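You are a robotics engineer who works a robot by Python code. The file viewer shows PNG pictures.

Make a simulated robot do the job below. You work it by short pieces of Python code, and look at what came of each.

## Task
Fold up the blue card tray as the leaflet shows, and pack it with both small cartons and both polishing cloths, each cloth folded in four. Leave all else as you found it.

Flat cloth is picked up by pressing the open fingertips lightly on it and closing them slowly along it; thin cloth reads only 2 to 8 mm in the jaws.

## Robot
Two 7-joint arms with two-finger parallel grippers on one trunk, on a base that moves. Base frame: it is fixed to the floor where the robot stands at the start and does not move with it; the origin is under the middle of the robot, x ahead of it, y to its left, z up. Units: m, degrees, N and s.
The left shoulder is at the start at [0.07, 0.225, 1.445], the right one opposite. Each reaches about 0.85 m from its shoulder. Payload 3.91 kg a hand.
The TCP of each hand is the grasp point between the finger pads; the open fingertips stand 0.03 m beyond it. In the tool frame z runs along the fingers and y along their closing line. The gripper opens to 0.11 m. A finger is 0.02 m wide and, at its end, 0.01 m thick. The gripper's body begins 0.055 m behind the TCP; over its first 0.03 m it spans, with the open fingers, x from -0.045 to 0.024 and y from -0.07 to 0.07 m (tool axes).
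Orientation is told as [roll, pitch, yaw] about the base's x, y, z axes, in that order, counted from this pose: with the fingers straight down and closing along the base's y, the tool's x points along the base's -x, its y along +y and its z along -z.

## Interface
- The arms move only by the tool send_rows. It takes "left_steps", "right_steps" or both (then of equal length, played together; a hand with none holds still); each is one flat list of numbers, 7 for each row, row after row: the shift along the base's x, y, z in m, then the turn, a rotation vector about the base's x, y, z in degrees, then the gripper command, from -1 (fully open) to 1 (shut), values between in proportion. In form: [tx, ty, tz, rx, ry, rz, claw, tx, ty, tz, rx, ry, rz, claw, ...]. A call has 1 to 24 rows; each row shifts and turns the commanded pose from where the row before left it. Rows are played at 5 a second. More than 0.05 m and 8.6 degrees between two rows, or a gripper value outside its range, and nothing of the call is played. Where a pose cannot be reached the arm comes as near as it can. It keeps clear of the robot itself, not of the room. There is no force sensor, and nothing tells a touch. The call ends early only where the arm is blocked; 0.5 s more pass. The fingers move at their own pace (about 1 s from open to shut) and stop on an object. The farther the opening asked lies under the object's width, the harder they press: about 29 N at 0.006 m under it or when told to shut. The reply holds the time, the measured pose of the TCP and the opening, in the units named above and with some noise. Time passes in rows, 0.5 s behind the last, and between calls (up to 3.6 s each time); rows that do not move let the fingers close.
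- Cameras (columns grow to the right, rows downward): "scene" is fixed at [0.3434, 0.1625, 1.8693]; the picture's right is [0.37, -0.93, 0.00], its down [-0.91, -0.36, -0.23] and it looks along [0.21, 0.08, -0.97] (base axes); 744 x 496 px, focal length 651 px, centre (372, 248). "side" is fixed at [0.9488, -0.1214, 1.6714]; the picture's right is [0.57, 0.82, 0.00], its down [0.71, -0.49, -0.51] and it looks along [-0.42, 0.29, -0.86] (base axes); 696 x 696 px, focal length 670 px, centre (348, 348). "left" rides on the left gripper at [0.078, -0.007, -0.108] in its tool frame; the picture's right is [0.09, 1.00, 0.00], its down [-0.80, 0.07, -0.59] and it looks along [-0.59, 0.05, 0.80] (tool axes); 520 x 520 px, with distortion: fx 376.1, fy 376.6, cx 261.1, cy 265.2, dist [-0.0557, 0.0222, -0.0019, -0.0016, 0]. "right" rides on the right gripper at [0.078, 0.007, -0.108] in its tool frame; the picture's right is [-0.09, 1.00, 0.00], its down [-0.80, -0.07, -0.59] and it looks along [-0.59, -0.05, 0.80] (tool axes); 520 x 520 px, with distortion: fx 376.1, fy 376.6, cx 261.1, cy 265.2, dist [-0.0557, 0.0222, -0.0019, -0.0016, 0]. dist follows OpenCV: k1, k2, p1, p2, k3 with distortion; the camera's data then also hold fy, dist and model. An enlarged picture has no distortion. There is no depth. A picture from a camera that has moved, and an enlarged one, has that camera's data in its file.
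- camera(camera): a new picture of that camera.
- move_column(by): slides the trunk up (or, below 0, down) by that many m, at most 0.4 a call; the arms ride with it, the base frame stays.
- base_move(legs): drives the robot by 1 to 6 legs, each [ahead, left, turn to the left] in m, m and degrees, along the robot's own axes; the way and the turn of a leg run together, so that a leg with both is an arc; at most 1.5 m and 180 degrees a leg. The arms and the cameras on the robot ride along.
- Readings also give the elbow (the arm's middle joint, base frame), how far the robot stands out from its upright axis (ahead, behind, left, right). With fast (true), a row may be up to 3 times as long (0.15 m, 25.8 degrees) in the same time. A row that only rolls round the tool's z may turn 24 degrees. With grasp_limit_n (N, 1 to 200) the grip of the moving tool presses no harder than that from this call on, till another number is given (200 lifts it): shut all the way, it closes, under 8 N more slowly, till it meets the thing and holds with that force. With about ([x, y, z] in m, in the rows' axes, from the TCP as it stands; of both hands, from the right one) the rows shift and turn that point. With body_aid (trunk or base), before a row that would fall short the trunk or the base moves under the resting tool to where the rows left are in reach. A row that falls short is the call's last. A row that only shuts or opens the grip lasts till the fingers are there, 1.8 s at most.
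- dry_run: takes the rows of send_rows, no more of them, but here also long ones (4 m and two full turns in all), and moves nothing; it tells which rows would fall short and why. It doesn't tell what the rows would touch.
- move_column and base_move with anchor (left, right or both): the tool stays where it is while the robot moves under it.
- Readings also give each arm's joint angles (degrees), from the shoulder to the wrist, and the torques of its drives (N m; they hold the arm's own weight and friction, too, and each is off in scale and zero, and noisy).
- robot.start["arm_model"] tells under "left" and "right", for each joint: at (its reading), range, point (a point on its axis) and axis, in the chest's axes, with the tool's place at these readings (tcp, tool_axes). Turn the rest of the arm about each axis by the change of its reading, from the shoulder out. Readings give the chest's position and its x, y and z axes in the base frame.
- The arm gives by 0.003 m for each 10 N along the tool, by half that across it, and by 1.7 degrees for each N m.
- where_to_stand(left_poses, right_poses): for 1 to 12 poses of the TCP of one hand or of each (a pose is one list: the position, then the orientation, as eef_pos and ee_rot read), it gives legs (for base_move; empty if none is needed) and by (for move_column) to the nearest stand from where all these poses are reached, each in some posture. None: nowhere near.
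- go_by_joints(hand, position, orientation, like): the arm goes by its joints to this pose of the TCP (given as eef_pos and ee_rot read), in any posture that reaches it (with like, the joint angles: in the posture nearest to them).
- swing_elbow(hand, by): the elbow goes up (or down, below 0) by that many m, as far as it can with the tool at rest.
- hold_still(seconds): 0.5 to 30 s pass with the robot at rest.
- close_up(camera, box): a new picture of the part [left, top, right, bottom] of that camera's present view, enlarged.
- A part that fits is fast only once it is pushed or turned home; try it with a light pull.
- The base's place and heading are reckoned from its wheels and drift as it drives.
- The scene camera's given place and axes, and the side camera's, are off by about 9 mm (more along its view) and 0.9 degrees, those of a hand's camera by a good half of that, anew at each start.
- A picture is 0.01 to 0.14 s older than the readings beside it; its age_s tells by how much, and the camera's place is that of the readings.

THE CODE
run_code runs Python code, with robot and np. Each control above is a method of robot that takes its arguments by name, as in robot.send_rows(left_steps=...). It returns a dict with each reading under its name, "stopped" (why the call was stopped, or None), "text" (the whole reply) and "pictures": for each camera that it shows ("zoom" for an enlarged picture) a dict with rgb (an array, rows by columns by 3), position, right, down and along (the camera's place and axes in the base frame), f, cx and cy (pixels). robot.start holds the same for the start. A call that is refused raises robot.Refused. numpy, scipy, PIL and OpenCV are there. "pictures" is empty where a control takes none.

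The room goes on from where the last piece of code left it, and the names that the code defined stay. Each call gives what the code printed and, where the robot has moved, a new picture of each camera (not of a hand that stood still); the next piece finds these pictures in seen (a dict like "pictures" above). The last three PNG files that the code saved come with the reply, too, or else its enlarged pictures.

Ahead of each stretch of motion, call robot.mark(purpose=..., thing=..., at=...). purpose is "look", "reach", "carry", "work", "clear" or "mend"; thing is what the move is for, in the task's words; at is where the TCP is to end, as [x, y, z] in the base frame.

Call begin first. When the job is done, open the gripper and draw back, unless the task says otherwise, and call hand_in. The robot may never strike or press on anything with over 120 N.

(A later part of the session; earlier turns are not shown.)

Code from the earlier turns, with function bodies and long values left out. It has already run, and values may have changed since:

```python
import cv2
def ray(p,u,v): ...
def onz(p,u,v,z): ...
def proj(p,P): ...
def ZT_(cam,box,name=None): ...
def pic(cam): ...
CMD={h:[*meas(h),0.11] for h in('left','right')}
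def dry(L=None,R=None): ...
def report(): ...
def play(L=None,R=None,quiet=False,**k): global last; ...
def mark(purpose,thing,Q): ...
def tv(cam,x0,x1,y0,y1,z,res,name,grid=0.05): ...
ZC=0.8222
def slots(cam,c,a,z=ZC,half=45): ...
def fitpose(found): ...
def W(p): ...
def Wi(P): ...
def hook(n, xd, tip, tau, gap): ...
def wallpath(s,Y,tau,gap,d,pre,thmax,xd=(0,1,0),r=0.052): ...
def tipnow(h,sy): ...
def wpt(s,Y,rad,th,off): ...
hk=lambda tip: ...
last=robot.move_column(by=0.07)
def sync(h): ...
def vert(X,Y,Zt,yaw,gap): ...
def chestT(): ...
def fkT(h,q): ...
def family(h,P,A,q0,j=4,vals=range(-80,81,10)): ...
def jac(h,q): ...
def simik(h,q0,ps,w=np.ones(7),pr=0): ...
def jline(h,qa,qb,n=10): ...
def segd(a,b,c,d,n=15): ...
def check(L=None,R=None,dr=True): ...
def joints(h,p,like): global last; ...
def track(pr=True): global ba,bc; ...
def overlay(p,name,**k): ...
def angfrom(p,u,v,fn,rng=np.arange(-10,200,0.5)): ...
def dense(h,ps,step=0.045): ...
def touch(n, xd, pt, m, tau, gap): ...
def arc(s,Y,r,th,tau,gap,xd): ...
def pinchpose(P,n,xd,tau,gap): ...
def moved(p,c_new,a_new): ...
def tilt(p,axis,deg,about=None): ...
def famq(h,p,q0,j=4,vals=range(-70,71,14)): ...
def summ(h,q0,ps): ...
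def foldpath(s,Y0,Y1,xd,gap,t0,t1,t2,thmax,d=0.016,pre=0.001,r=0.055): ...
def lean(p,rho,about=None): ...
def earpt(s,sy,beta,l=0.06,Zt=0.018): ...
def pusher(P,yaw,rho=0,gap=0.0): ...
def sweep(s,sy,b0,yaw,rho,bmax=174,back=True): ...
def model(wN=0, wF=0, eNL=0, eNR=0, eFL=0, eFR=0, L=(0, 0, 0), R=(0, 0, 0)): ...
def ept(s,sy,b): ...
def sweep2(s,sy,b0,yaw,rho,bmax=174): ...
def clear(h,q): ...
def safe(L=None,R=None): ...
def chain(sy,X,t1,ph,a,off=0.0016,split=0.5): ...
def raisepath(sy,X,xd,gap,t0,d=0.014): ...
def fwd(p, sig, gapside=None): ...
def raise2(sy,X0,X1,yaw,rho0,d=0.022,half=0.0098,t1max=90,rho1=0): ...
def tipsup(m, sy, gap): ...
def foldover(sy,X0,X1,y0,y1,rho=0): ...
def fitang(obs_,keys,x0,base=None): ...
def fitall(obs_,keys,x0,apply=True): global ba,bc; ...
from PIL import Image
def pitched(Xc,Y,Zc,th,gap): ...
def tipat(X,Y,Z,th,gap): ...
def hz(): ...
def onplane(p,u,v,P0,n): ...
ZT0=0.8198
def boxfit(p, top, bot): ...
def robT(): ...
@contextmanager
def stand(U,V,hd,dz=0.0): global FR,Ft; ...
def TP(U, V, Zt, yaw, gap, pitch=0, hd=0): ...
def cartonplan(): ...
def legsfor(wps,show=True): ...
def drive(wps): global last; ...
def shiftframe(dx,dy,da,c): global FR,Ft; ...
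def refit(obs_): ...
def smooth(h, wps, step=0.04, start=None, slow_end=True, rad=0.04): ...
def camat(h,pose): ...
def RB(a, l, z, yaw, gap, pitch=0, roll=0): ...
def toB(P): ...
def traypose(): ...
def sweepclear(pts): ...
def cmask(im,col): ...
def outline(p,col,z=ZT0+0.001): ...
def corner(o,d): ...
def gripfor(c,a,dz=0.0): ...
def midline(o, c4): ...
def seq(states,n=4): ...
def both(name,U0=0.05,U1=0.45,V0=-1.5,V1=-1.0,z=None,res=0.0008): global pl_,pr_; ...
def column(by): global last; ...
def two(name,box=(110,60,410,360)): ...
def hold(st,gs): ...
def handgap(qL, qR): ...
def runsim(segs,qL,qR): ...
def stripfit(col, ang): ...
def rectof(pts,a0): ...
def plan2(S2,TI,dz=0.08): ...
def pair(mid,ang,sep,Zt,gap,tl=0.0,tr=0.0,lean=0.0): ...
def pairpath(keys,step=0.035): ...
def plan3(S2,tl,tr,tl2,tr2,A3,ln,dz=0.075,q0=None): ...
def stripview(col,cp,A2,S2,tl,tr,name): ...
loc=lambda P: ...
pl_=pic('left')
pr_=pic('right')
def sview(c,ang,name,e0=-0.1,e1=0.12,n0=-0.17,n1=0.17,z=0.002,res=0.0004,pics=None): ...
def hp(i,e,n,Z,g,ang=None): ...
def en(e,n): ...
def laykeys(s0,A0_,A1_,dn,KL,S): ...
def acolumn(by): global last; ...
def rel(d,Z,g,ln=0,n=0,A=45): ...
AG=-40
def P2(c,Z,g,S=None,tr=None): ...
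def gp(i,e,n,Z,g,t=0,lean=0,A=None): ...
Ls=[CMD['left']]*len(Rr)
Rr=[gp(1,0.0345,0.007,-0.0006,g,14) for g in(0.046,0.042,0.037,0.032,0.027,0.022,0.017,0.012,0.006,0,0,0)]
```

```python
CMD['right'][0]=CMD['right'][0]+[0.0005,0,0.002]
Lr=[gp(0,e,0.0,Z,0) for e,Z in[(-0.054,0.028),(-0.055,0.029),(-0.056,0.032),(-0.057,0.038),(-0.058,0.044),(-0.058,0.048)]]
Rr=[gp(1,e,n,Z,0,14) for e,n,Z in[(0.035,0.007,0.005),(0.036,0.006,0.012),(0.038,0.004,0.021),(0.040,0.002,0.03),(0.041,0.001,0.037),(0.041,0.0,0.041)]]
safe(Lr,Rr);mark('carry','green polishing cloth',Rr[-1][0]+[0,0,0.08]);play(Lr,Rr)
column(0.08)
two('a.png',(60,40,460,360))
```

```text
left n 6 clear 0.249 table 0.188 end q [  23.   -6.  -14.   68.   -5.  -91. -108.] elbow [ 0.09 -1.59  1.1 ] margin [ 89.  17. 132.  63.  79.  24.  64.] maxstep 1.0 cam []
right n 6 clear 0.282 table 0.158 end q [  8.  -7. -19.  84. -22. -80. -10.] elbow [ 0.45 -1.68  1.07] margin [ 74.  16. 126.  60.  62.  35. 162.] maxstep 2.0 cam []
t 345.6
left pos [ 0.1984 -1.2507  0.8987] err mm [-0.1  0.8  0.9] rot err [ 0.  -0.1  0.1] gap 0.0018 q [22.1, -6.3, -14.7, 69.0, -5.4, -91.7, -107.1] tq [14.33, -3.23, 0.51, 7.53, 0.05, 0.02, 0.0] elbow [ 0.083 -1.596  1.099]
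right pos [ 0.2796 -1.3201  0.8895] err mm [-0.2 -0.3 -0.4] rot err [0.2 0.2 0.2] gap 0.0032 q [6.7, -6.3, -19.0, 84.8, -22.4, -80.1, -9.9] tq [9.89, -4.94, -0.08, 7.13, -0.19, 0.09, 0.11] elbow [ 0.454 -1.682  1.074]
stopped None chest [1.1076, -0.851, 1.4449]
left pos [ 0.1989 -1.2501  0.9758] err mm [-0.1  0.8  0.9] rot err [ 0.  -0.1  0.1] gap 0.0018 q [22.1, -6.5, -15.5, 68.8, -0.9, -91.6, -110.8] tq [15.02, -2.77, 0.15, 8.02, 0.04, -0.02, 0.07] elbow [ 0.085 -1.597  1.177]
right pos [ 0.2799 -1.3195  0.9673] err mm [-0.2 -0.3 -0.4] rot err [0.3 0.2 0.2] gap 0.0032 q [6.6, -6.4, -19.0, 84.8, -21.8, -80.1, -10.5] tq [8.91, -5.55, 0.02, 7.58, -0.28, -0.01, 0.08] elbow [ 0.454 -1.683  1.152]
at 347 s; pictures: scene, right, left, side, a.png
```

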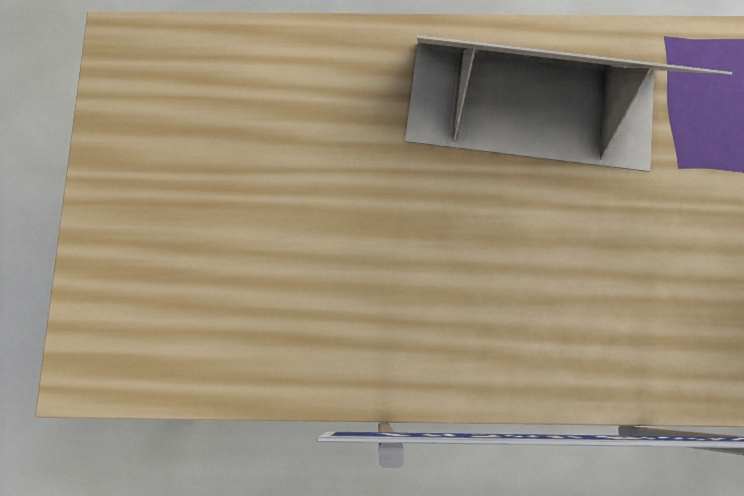

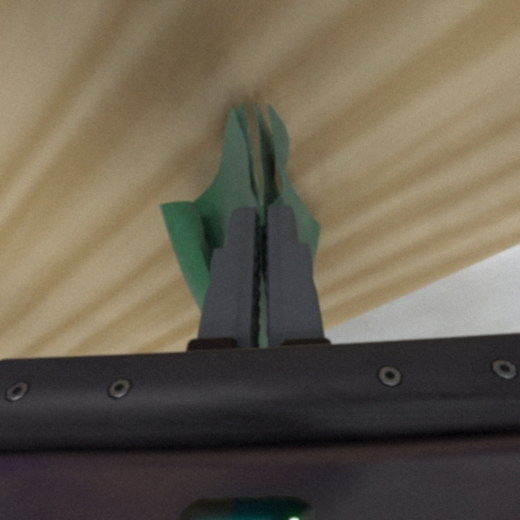

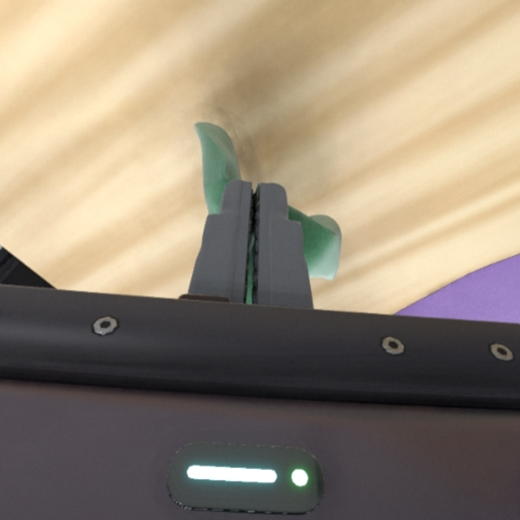

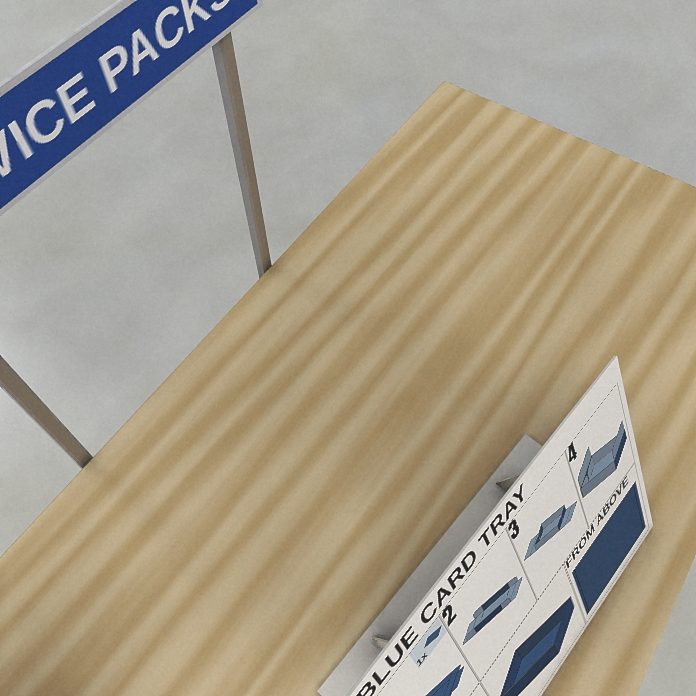

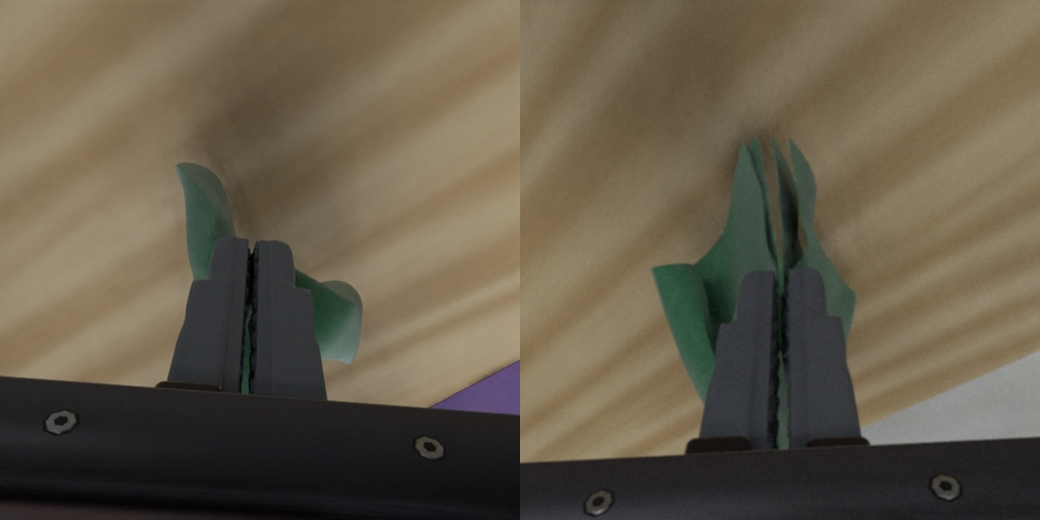

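```python
def tipof(p): return p[0]+0.03*p[1][:,2]
tL,tR=tipof(CMD['left']),tipof(CMD['right']);mc=(tL+tR)/2;dd=tR-tL;print(tL,tR,np.hypot(*dd[:2]),np.degrees(np.arctan2(dd[1],dd[0])),mc[2]-ZT0,dd[2])
def pp(keys,step=0.03,dz=0.0):
    L,R=pairpath(keys,step)
    for p in L: p[0][2]-=dz/2
    for p in R: p[0][2]+=dz/2
    return L,R
SS=0.099;DZ=dd[2];hd=robT()[2]
for ln,tl2,tr2,a_ in[(18,0,14,0.475),(15,0,13,0.475),(15,2,10,0.475)]:
    c3=RB(a_,0,0,0,0)[0]
    up=pp([(mc,AG,SS,mc[2]-ZT0,0,0,14,0),(mc*0.6+c3*0.4,-25,SS,0.16,0,tl2/2,14,ln*0.6),(c3,hd-90,SS,0.197,0,tl2,tr2,ln)],0.03,DZ)
    print('---',ln,tl2,tr2,a_)
    q1,q2=runsim([('up',up)],last['left_joint angles'],last['right_joint angles'])
    n3=np.array([np.cos(np.radians(hd)),np.sin(np.radians(hd)),0])
    dn=pp([(c3,hd-90,SS,0.197,0,tl2,tr2,ln),(c3+0.01*n3,hd-90,SS,0.115,0,tl2,tr2,ln),(c3-0.09*n3,hd-90,SS,0.02,0,tl2,tr2,ln)],0.03,DZ)
    runsim([('tray',dn)],q1,q2);dry(up[0]+dn[0],up[1]+dn[1])
```

```text
[ 0.1989 -1.2508  0.9449] [ 0.2746 -1.3145  0.9386] 0.09883358988768544 -40.08651271485856 0.12195000000000011 -0.006299999999999861
--- 18 0 14 0.475
up gap 0.029 cam [np.int64(0), np.int64(0)]
  L q0 [  22   -6  -16   69   -1  -92 -111] end [  9   8 -40 103  24 -91 -74] J2 -6..8 J6 -91..-89 J5 0..24 margin 17 clear 0.25 step 6
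  R q0 [  7  -6 -19  85 -22 -80 -10] end [  0  -7  -6 103 -49 -83 -37] J2 -7..0 J6 -83..-81 J5 -49..-23 margin 16 clear 0.28 step 5
tray gap 0.029 cam [np.int64(0), np.int64(0)]
  L q0 [  9   8 -40 103  24 -91 -74] end [ -8   7 -41  89  25 -62 -72] J2 4..7 J6 -88..-62 J5 22..25 margin 27 clear 0.32 step 4
  R q0 [  0  -7  -6 103 -49 -83 -37] end [ -7  18 -34  91 -16 -50 -39] J2 -3..18 J6 -79..-50 J5 -47..-16 margin 20 clear 0.27 step 5
every row is in reach
--- 15 0 13 0.475
up gap 0.025 cam [np.int64(0), np.int64(0)]
  L q0 [  22   -6  -16   69   -1  -92 -111] end [  9   6 -38 102  23 -94 -75] J2 -6..6 J6 -94..-91 J5 0..23 margin 17 clear 0.24 step 5
  R q0 [  7  -6 -19  85 -22 -80 -10] end [  2 -10  -4 102 -49 -87 -39] J2 -10..-2 J6 -87..-81 J5 -49..-23 margin 13 clear 0.27 step 4
tray gap 0.025 cam [np.int64(0), np.int64(0)]
  L q0 [  9   6 -38 102  23 -94 -75] end [ -8   6 -38  88  23 -65 -73] J2 2..6 J6 -91..-65 J5 21..23 margin 24 clear 0.32 step 4
  R q0 [  2 -10  -4 102 -49 -87 -39] end [ -6  15 -32  90 -20 -54 -38] J2 -7..15 J6 -84..-54 J5 -48..-20 margin 16 clear 0.27 step 5
every row is in reach
--- 15 2 10 0.475
up gap 0.021 cam [np.int64(0), np.int64(0)]
  L q0 [  22   -6  -16   69   -1  -92 -111] end [  7   4 -34 103  22 -93 -77] J2 -7..4 J6 -93..-91 J5 0..22 margin 16 clear 0.24 step 5
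  R q0 [  7  -6 -19  85 -22 -80 -10] end [  3  -7  -9 102 -46 -88 -37] J2 -7..-2 J6 -88..-81 J5 -46..-23 margin 16 clear 0.28 step 4
tray gap 0.021 cam [np.int64(0), np.int64(0)]
  L q0 [  7   4 -34 103  22 -93 -77] end [-10   3 -34  89  21 -63 -77] J2 0..4 J6 -90..-63 J5 19..22 margin 23 clear 0.32 step 4
  R q0 [  3  -7  -9 102 -46 -88 -37] end [ -3  18 -38  90 -18 -56 -32] J2 -4..18 J6 -85..-56 J5 -45..-18 margin 19 clear 0.27 step 5
every row is in reach
at 348 s; pictures: scene, side
```

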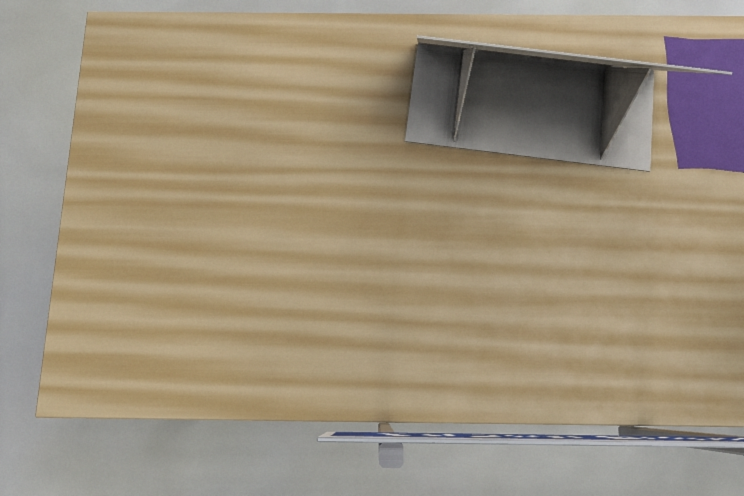

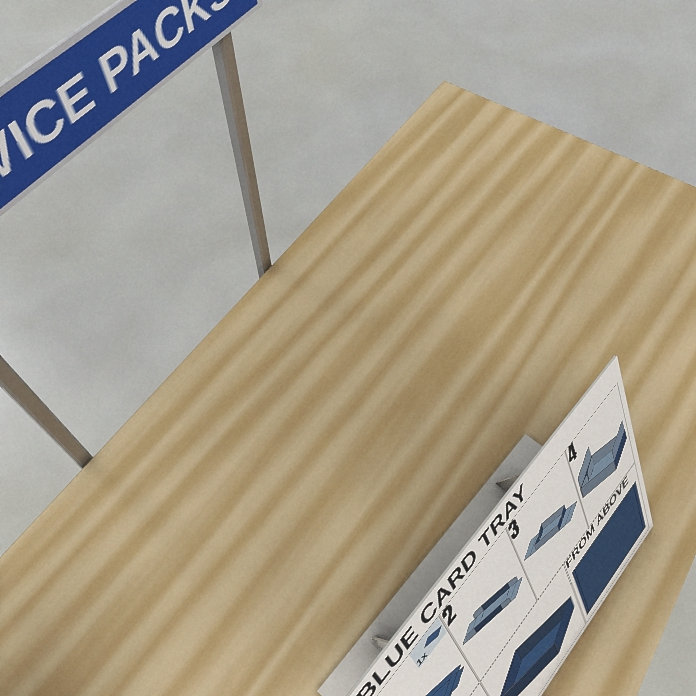

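```python
ln,tl2,tr2=17,2,12;c3=RB(0.468,0,0,0,0)[0]
up=pp([(mc,AG,SS,mc[2]-ZT0,0,0,14,0),(mc*0.6+c3*0.4,-25,SS,0.16,0,1,13.5,ln*0.6),(c3,hd-90,SS,0.2,0,tl2,tr2,ln)],0.03,DZ)
safe(*up);mark('carry','green polishing cloth',[0.66,-1.42,ZT0+0.05]);play(*up,quiet=True)
drive([(0.603,-1.812,90)])
both('a.png',0.38,0.75,-1.55,-1.22,z=ZT0+0.07,res=0.0007)
```

```text
left n 9 clear 0.245 table 0.268 end q [  6.   7. -37. 105.  23. -92. -76.] elbow [ 0.02 -1.67  1.15] margin [ 71.  16. 110.  39.  61.  23.  62.] maxstep 6.0 cam []
right n 9 clear 0.283 table 0.266 end q [ -0.  -7.  -8. 105. -48. -86. -37.] elbow [ 0.46 -1.72  1.15] margin [ 66.  16. 125.  39.  36.  29. 135.] maxstep 4.0 cam []
legs [[-0.011, -0.338, 1.599]] min dist to table 0.299
stopped None t 352.8 at [ 0.602 -1.819 90.401]
left pos [ 0.553  -1.3541  1.0533] err mm [-0.6  0.2  1.5] rot err [-0.1  0.3 -0. ] gap 0.0018 q [6.6, 7.2, -37.1, 105.8, 21.0, -92.2, -73.6] tq [9.68, -2.21, 1.97, 7.52, 0.16, 0.26, 0.07] elbow [ 0.353 -1.699  1.15 ]
right pos [ 0.6597 -1.3541  1.0452] err mm [-0.2 -0.3  0.1] rot err [-0.2  0.  -0.1] gap 0.0034 q [-0.7, -7.1, -7.4, 105.3, -48.0, -86.0, -37.0] tq [7.48, -4.24, -0.61, 7.3, -0.12, 0.23, 0.04] elbow [ 0.79  -1.731  1.147]
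at 353 s; pictures: scene, right, left, side, a.png
```

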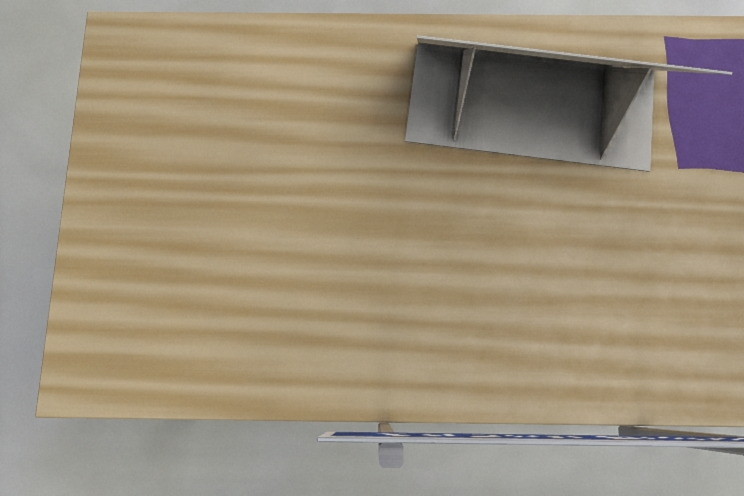

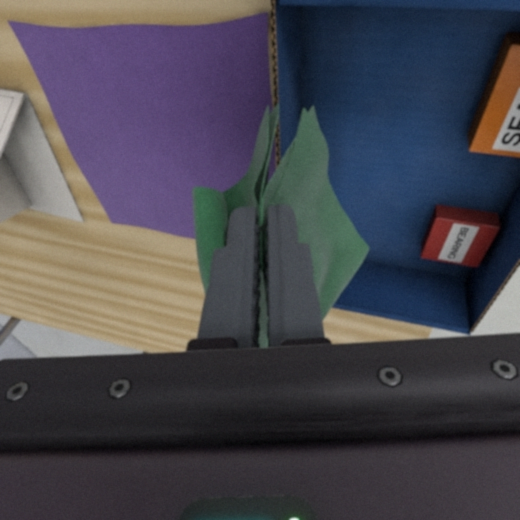

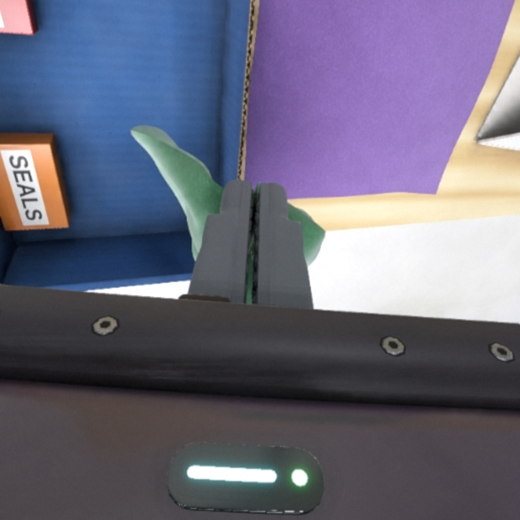

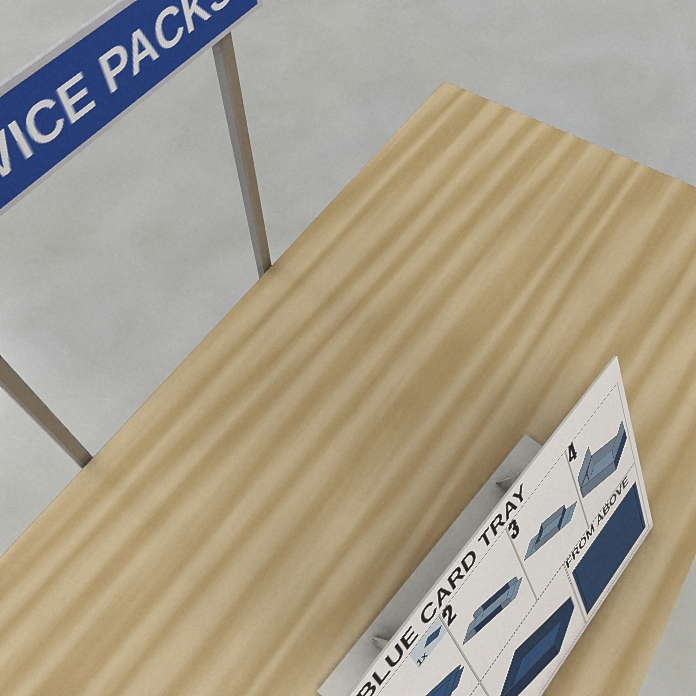

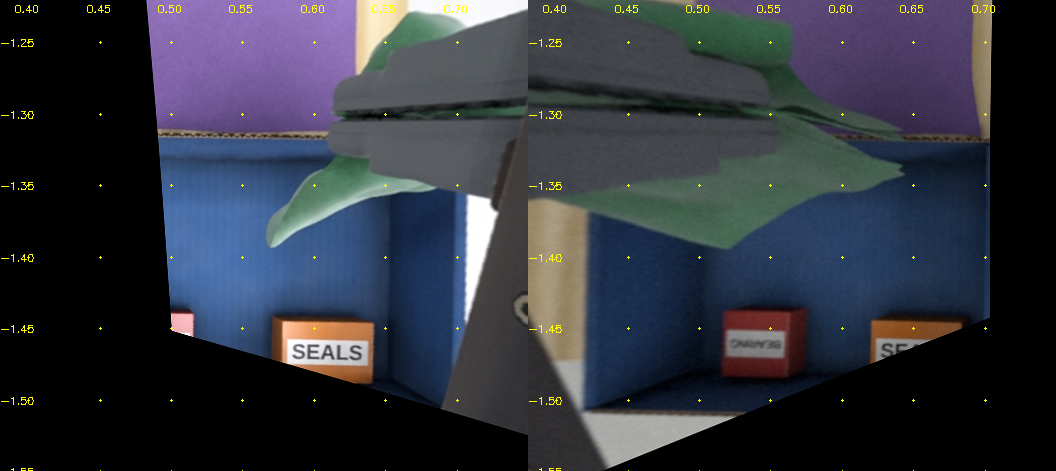

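```python
def tri2(pa,a,pb,b):
    o1,d1=ray(pa,*a);o2,d2=ray(pb,*b);d1=d1/np.linalg.norm(d1);d2=d2/np.linalg.norm(d2)
    s=np.linalg.lstsq(np.c_[d1,-d2],o2-o1,rcond=None)[0];A,B=o1+s[0]*d1,o2+s[1]*d2
    return (A+B)/2-[0,0,ZT0],np.linalg.norm(A-B)
try:
    print(tri2(pl_,(132,130),pr_,(368,247)),tri2(pl_,(310,265),pr_,(195,187)))
except Exception as e: print(e)
Image.fromarray(np.hstack([cv2.resize(pl_['rgb'],None,fx=1.5,fy=1.5),cv2.resize(pr_['rgb'],None,fx=1.5,fy=1.5)])).save('b.png')
both('a.png',0.38,0.75,-1.55,-1.22,z=ZC,res=0.0005)
```

```text
(array([ 0.5568, -1.3915,  0.1056]), np.float64(0.0003115234411819985)) (array([ 0.6322, -1.2875,  0.1537]), np.float64(0.004785662115544376))
at 353 s; pictures: b.png, a.png
```

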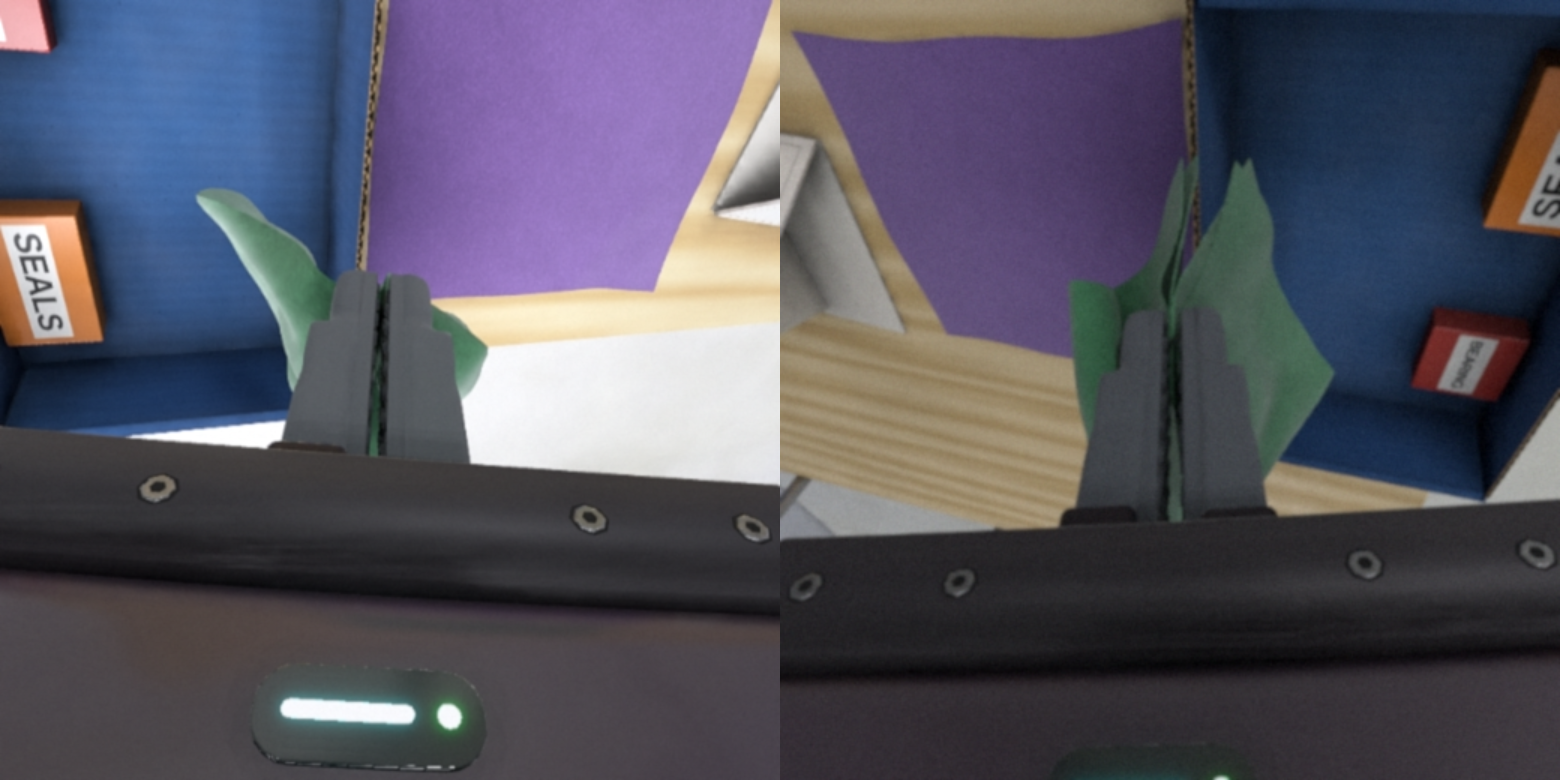

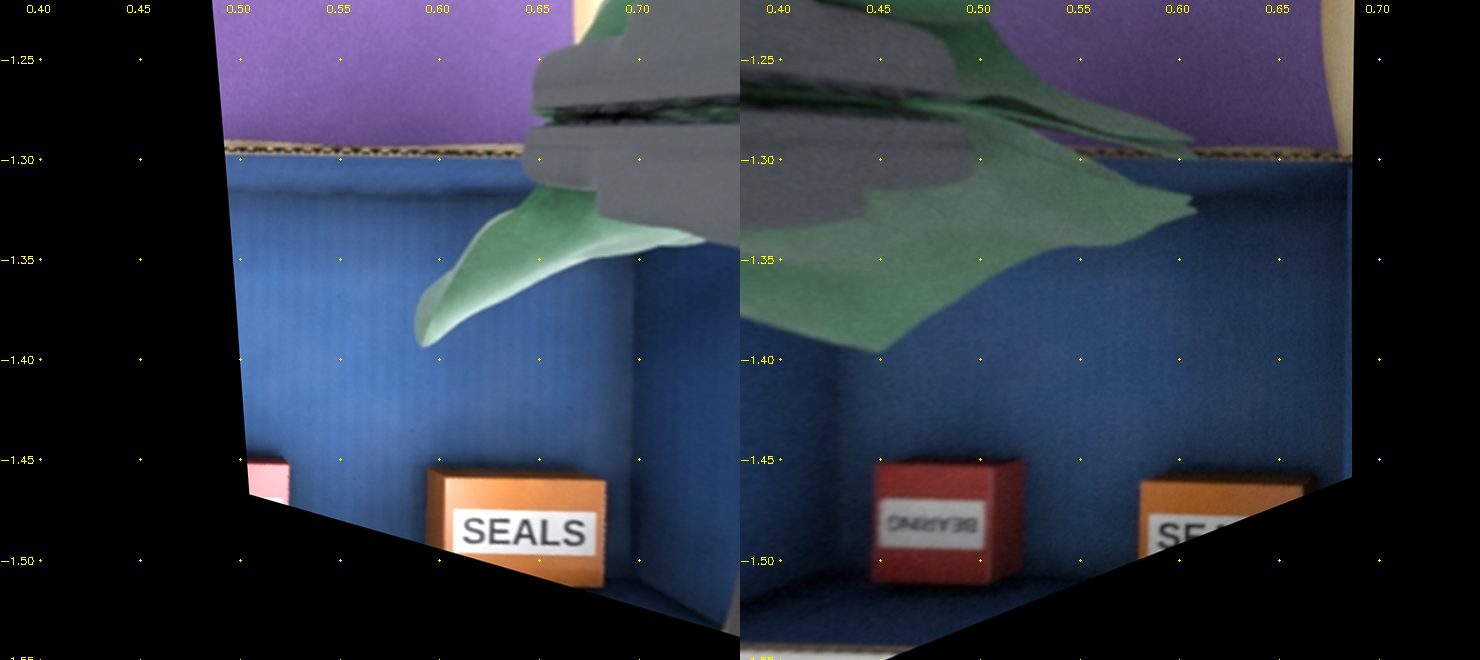

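```python
tL,tR=tipof(CMD['left']),tipof(CMD['right']);mc=(tL+tR)/2;dd=tR-tL;print(mc-[0,0,ZT0],np.degrees(np.arctan2(dd[1],dd[0])))
UG=0.615;AT=-0.8
def K(V,Z,ln,g=0,U=None): return (np.array([UG if U is None else U,V,0]),AT,SS,Z,g,tl2,tr2,ln)
k0=(mc,np.degrees(np.arctan2(dd[1],dd[0])),SS,mc[2]-ZT0,0,tl2,tr2,17)
c1=pp([k0,K(-1.275,0.195,17),K(-1.256,0.175,15),K(-1.262,0.148,14),K(-1.305,0.122,14),K(-1.345,0.095,14)],0.028,DZ)
c2_=pp([K(-1.345,0.095,14),K(-1.372,0.062,14),K(-1.40,0.035,13),K(-1.424,0.023,12)],0.02,DZ)
q1,q2=runsim([('comb',c1),('lay',c2_)],last['left_joint angles'],last['right_joint angles']);dry(c1[0]+c2_[0],c1[1]+c2_[1]);print(len(c1[0]),len(c2_[0]))
```

```text
[ 0.6041 -1.3453  0.2003] 0.17170496368851815
comb gap 0.029 cam [np.int64(0), np.int64(0)]
  L q0 [  7   7 -37 106  21 -92 -74] end [  3  -1 -31  88  18 -77 -78] J2 -6..5 J6 -91..-77 J5 15..20 margin 17 clear 0.21 step 6
  R q0 [ -1  -7  -7 105 -48 -86 -37] end [  2   5 -17  89 -36 -69 -37] J2 -7..5 J6 -85..-69 J5 -47..-36 margin 16 clear 0.27 step 6
lay gap 0.029 cam [np.int64(0), np.int64(0)]
  L q0 [  3  -1 -31  88  18 -77 -78] end [ -7   2 -34  87  19 -67 -76] J2 -0..2 J6 -76..-67 J5 18..19 margin 23 clear 0.30 step 2
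  R q0 [  2   5 -17  89 -36 -69 -37] end [ -6  13 -27  89 -25 -58 -37] J2 6..13 J6 -67..-58 J5 -35..-25 margin 29 clear 0.35 step 2
every row is in reach
11 8
at 353 s; pictures: scene, side
```

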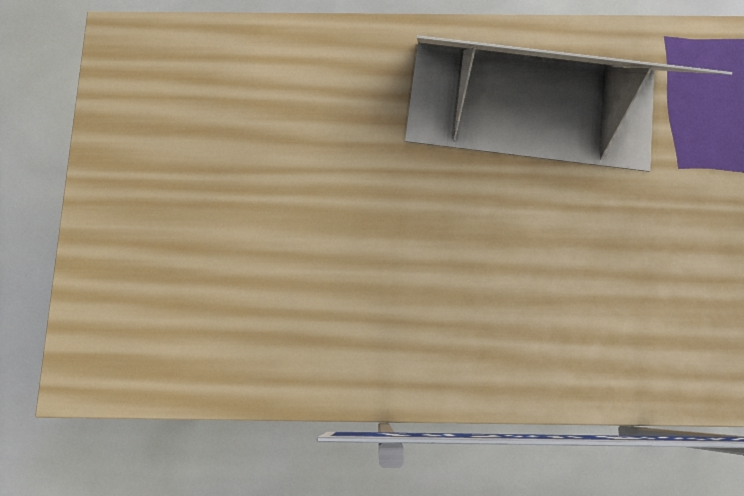

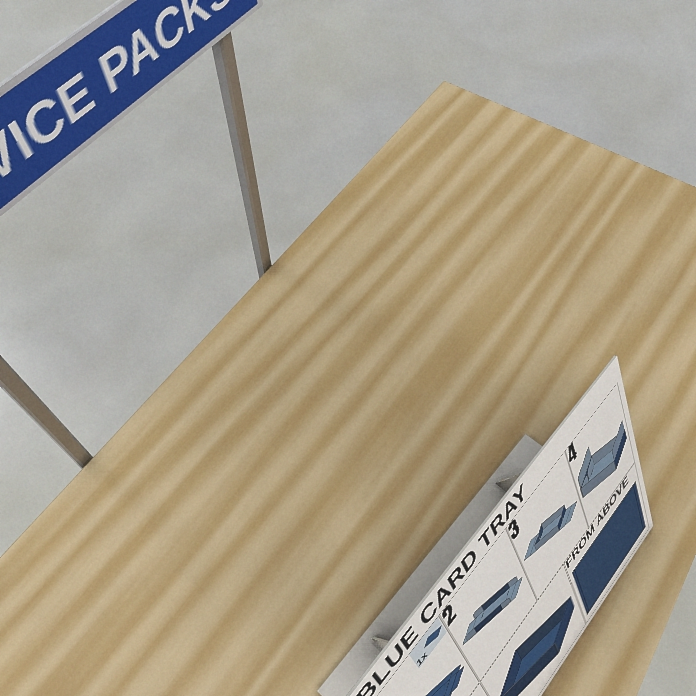

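```python
play(*c1)
two('a.png',(60,20,520,380))
```

```text
t 355.7
left pos [ 0.564  -1.3521  0.9485] err mm [-0.4 -0.5  1.5] rot err [0.  0.4 0.2] gap 0.0018 q [3.5, 0.9, -32.9, 88.6, 16.4, -77.7, -74.5] tq [9.61, -4.18, 1.04, 7.56, 0.07, 0.11, 0.0] elbow [ 0.384 -1.714  1.147]
right pos [ 0.67   -1.3535  0.9398] err mm [-0.7 -0.6 -0.3] rot err [-0.   0.1 -0.1] gap 0.0034 q [1.5, 5.5, -17.0, 90.0, -36.2, -68.6, -36.3] tq [8.67, -2.43, 1.47, 7.13, -0.15, 0.07, 0.03] elbow [ 0.851 -1.719  1.147]
at 356 s; pictures: scene, right, left, side, a.png
```

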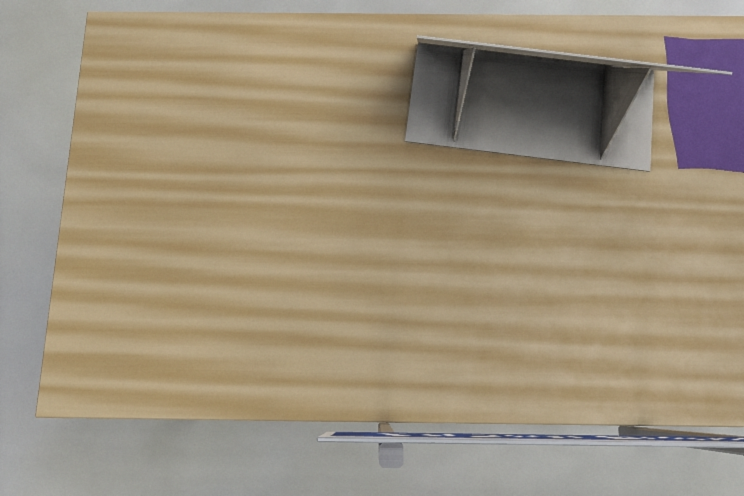

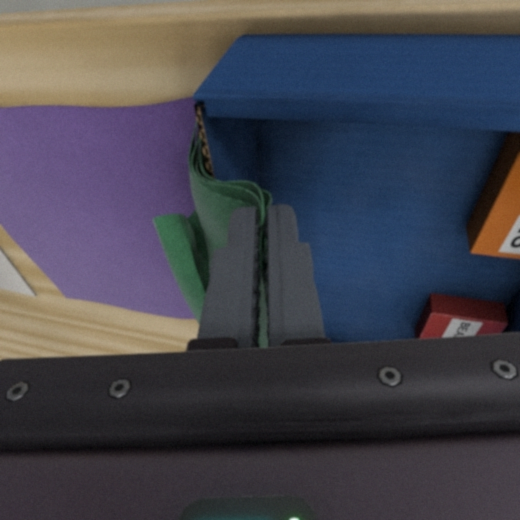

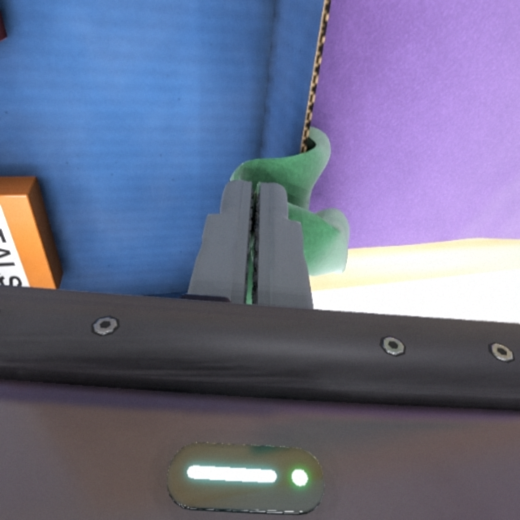

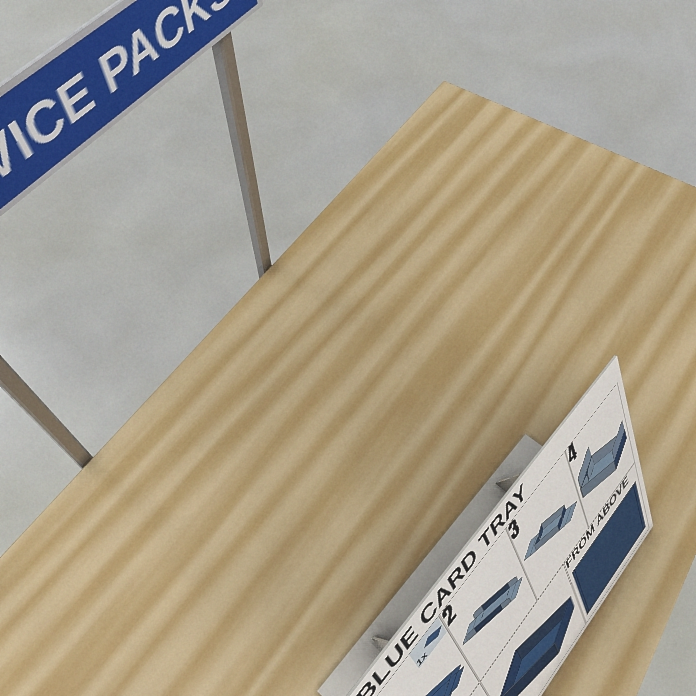

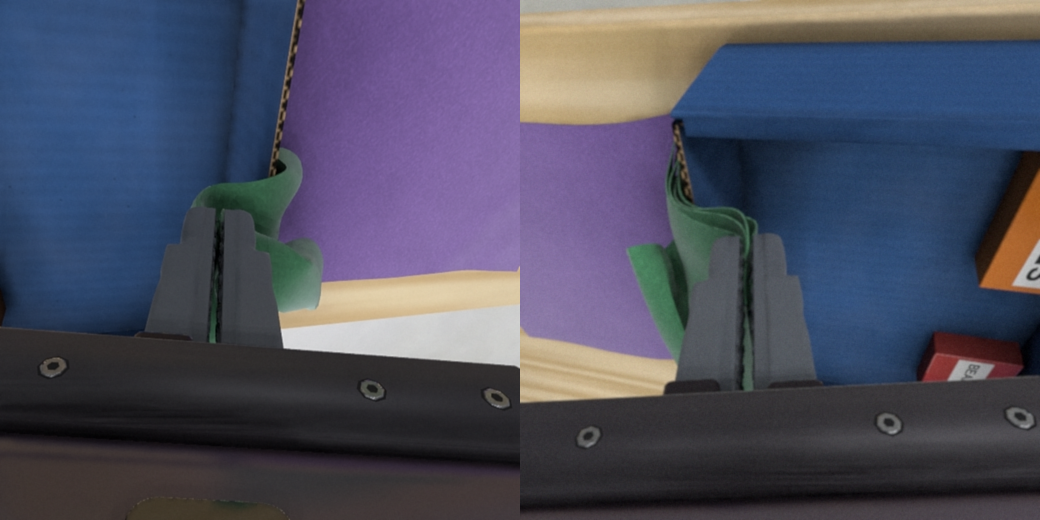

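```python
mark('mend','green polishing cloth',CMD['left'][0])
p=CMD['left'];play([[p[0],p[1],0.011]],None)
two('a.png',(120,80,420,340))
```

```text
t 356.3
left pos [ 0.564  -1.3513  0.9485] err mm [-0.4  0.2  1.5] rot err [-0.1  0.4  0.2] gap 0.0108 q [3.6, 0.8, -32.8, 88.5, 16.3, -77.8, -74.6] tq [9.59, -4.58, 0.81, 7.62, 0.09, 0.2, 0.04] elbow [ 0.385 -1.713  1.147]
right pos [ 0.6702 -1.3532  0.9403] err mm [-0.4 -0.3  0.2] rot err [-0.   0.1 -0.1] gap 0.0034 q [1.5, 5.4, -16.9, 90.1, -36.3, -68.7, -36.3] tq [8.36, -2.66, 1.37, 7.44, -0.17, 0.18, 0.05] elbow [ 0.851 -1.719  1.146]
at 356 s; pictures: scene, left, side, a.png
```

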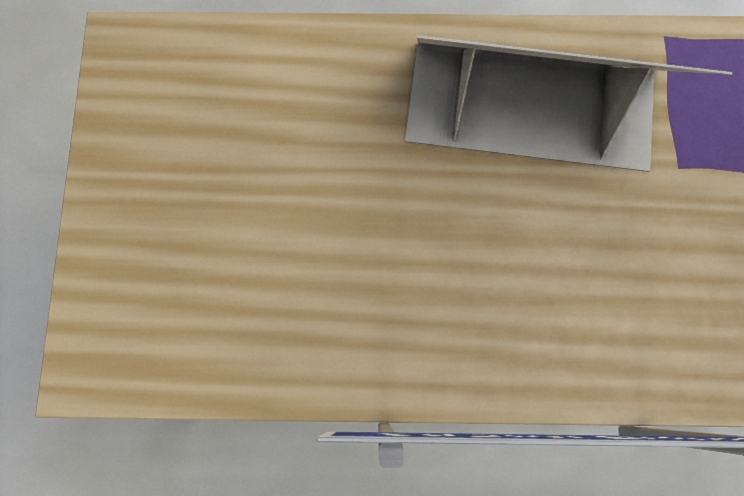

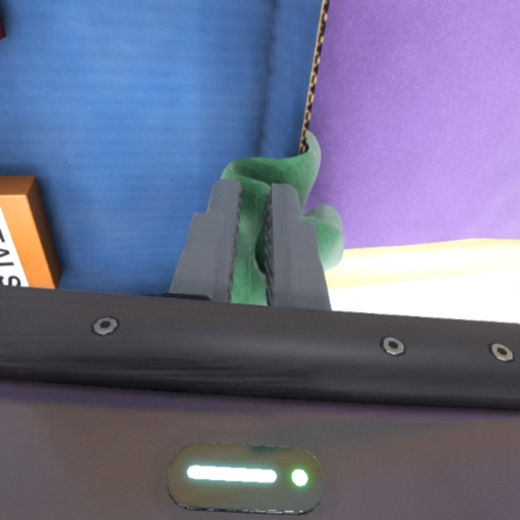

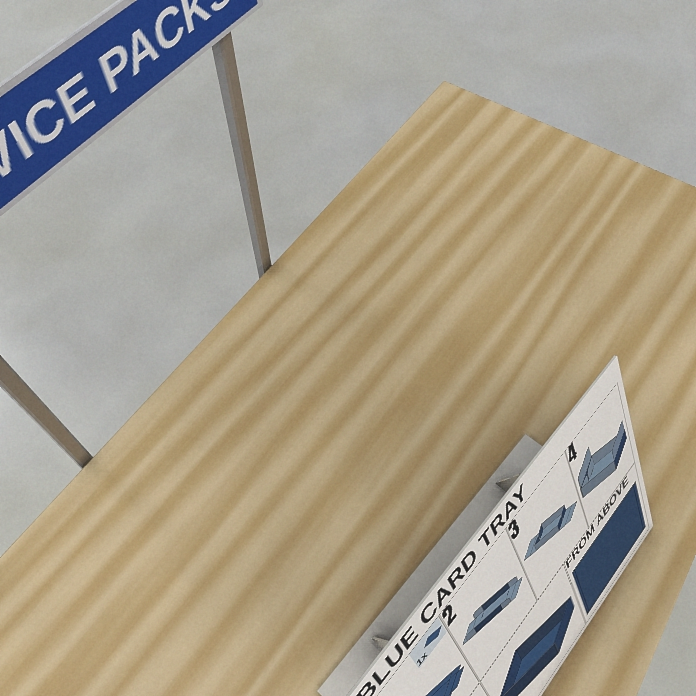

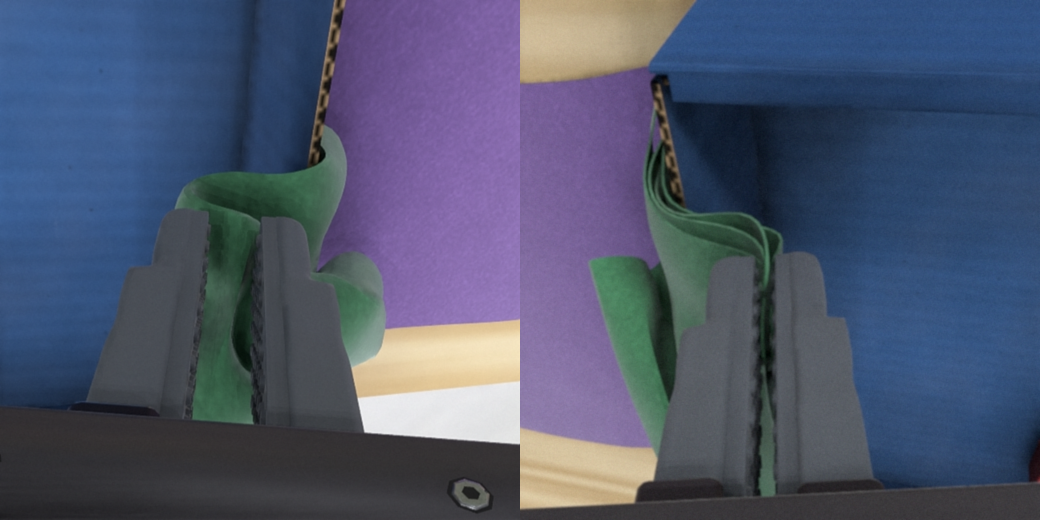

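```python
Image.fromarray(ZT_('left',[190,120,370,320])['rgb']).resize((900,1000),Image.LANCZOS).save('a.png');Image.fromarray(ZT_('right',[130,130,310,350])['rgb']).resize((820,1000),Image.LANCZOS).save('b.png')
pl_=pic('left');pr_=pic('right')
for P in([0.565,-1.345,0.098],[0.555,-1.315,0.072],[0.6,-1.315,0.072],[0.63,-1.29,0.07]):
    Q=np.array(P)+[0,0,ZT0];print(P,np.round(proj(pl_,Q)),np.round(proj(pr_,Q)))
for a in[(338,250),(330,268),(325,207),(343,232)]: print(a,tri2(pl_,a,pr_,(160,217)))
```

```text
[0.565, -1.345, 0.098] [[252. 202.]] [[276. 352.]]
[0.555, -1.315, 0.072] [[304. 154.]] [[242. 319.]]
[0.6, -1.315, 0.072] [[292. 234.]] [[232. 277.]]
[0.63, -1.29, 0.07] [[323. 271.]] [[182. 235.]]
(338, 250) (array([ 0.6283, -1.2714,  0.0542]), np.float64(0.0046073241316846565))
(330, 268) (array([ 0.6363, -1.2781,  0.0624]), np.float64(0.005553944328748754))
(325, 207) (array([ 0.6117, -1.2669,  0.0338]), np.float64(0.022326761378401245))
(343, 232) (array([ 0.6204, -1.2655,  0.0458]), np.float64(0.005468665826599823))
at 357 s; pictures: a.png, b.png
```

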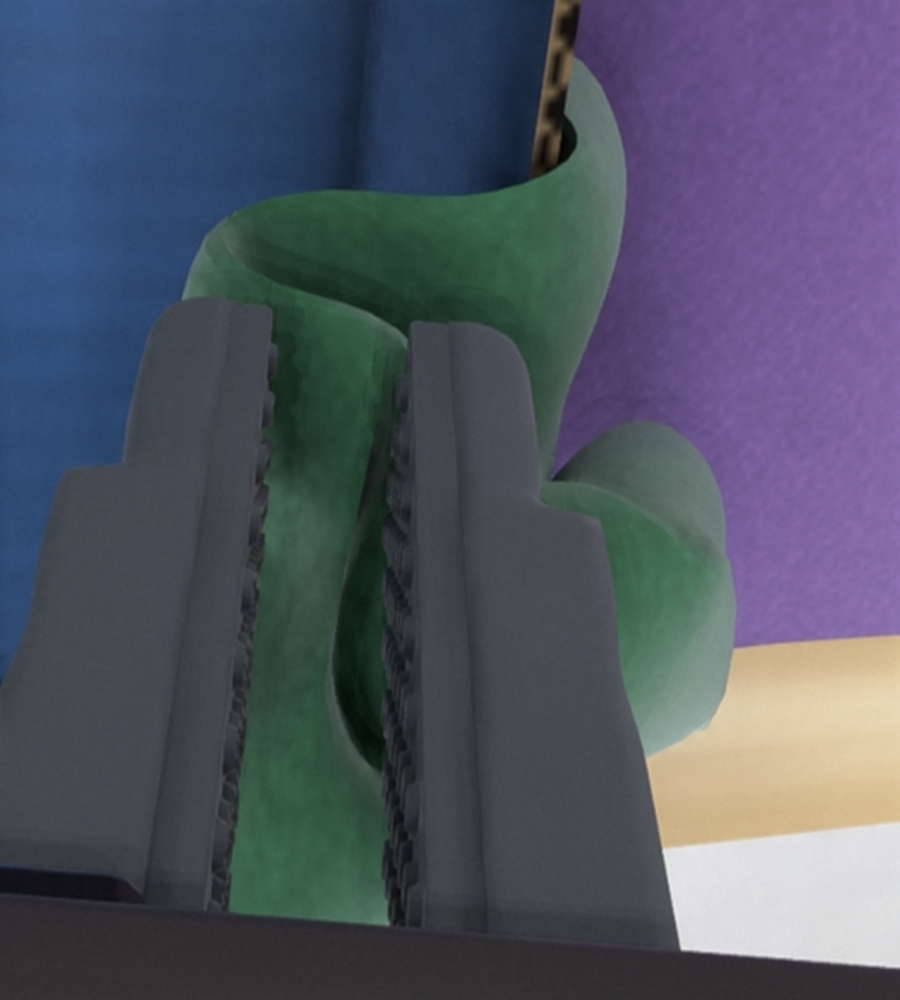

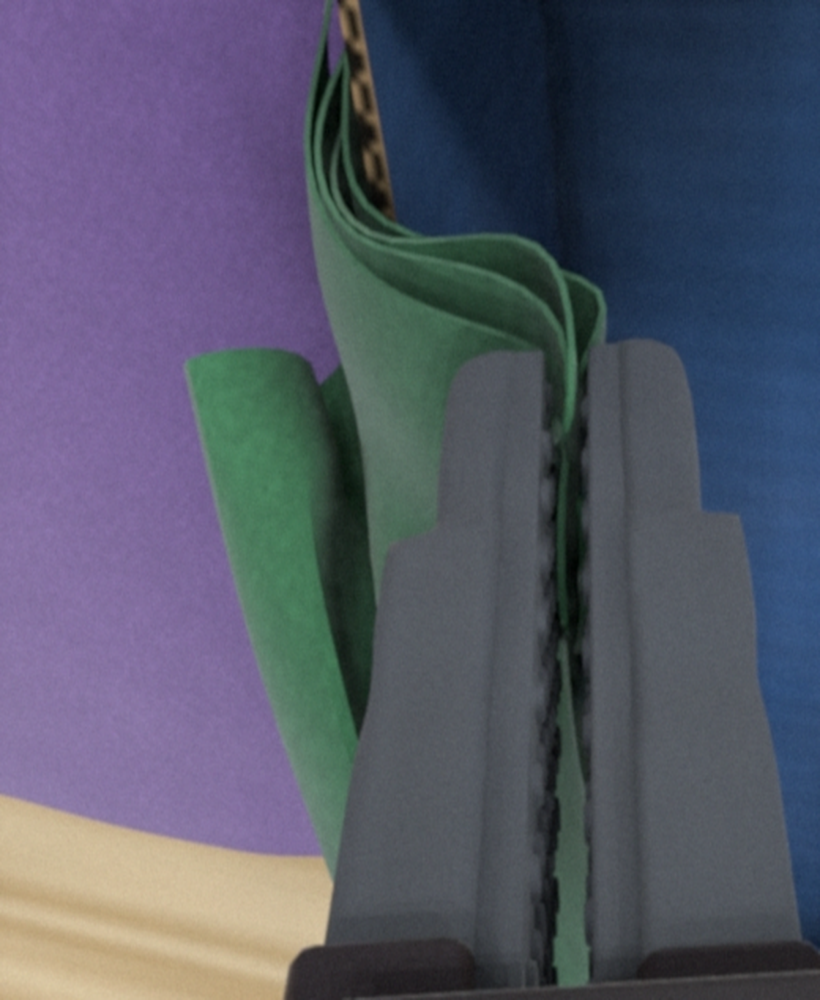

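```python
def onU(p,u,v,U):
    o,d=ray(p,u,v);return o+d*(U-o[0])/d[0]-[0,0,ZT0]
for px in[(301,154),(270,159),(250,158),(235,163),(228,178),(248,177),(270,188),(262,240),(257,258),(300,217),(334,232)]:
    print(px,[np.round(onU(pl_,*px,U),3).tolist() for U in(0.553,0.56,0.57)],np.round(onz(pl_,*px,ZT0+0.09)[:2],3))
print(pl_['position']-np.array([0,0,ZT0]))
```

```text
(301, 154) [[0.553, -1.318, 0.077], [0.56, -1.312, 0.06], [0.57, -1.302, 0.036]] [ 0.548 -1.324]
(270, 159) [[0.553, -1.334, 0.082], [0.56, -1.329, 0.066], [0.57, -1.322, 0.042]] [ 0.55  -1.337]
(250, 158) [[0.553, -1.343, 0.081], [0.56, -1.339, 0.064], [0.57, -1.333, 0.04]] [ 0.549 -1.345]
(235, 163) [[0.553, -1.35, 0.086], [0.56, -1.347, 0.07], [0.57, -1.343, 0.047]] [ 0.551 -1.351]
(228, 178) [[0.553, -1.356, 0.1], [0.56, -1.353, 0.085], [0.57, -1.349, 0.064]] [ 0.558 -1.354]
(248, 177) [[0.553, -1.348, 0.099], [0.56, -1.344, 0.085], [0.57, -1.339, 0.064]] [ 0.557 -1.345]
(270, 188) [[0.553, -1.341, 0.109], [0.56, -1.337, 0.096], [0.57, -1.331, 0.076]] [ 0.563 -1.335]
(262, 240) [[0.553, -1.352, 0.142], [0.56, -1.349, 0.132], [0.57, -1.345, 0.118]] [ 0.59  -1.337]
(257, 258) [[0.553, -1.356, 0.151], [0.56, -1.353, 0.142], [0.57, -1.35, 0.129]] [ 0.6   -1.338]
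(300, 217) [[0.553, -1.337, 0.13], [0.56, -1.332, 0.119], [0.57, -1.325, 0.103]] [ 0.578 -1.319]
(334, 232) [[0.553, -1.328, 0.14], [0.56, -1.323, 0.13], [0.57, -1.315, 0.116]] [ 0.588 -1.3  ]
[ 0.4897 -1.3795  0.2318]
at 357 s; pictures: none, as the robot has not moved
```

```python
p=CMD['left']
Lr=[[p[0]+[0.002,-0.001,0],p[1],0.028],[p[0]+[0.004,-0.002,-0.006],p[1],0.028],[p[0]+[0.006,-0.002,-0.012],p[1],0.028],[p[0]+[0.006,-0.002,-0.016],p[1],0.028]]
runsim([('x',(Lr,[CMD['right']]*4))],last['left_joint angles'],last['right_joint angles']);safe(Lr,None)
play(Lr,None)
two('a.png',(120,80,420,340))
```

```text
x gap 0.022 cam [np.int64(0), np.int64(0)]
  L q0 [  4   1 -33  88  16 -78 -75] end [  3  -1 -32  85  15 -74 -75] J2 -1..0 J6 -77..-74 J5 15..16 margin 22 clear 0.30 step 1
  R q0 [  2   5 -17  90 -36 -69 -36] end [  2   5 -17  89 -36 -69 -36] J2 5..5 J6 -69..-69 J5 -36..-36 margin 28 clear 0.35 step 1
left n 4 clear 0.297 table 0.235 end q [  3.  -1. -32.  85.  15. -74. -75.] elbow [ 0.39 -1.71  1.15] margin [ 69.  22. 115.  56.  68.  38.  97.] maxstep 1.0 cam []
t 358.1
left pos [ 0.5698 -1.3538  0.9329] err mm [-0.6 -0.2  1.9] rot err [-0.2  0.4  0.3] gap 0.0278 q [3.3, -0.8, -32.9, 85.5, 19.2, -75.2, -77.3] tq [9.49, -3.9, 0.14, 7.8, 0.08, 0.26, 0.07] elbow [ 0.394 -1.715  1.146]
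right pos [ 0.6704 -1.353   0.9404] err mm [-0.2 -0.2  0.3] rot err [-0.   0.1 -0.1] gap 0.0034 q [1.5, 5.4, -16.8, 90.2, -36.4, -68.7, -36.3] tq [7.78, -2.63, 1.3, 7.62, -0.16, 0.25, 0.07] elbow [ 0.851 -1.719  1.146]
at 358 s; pictures: scene, left, side, a.png
```

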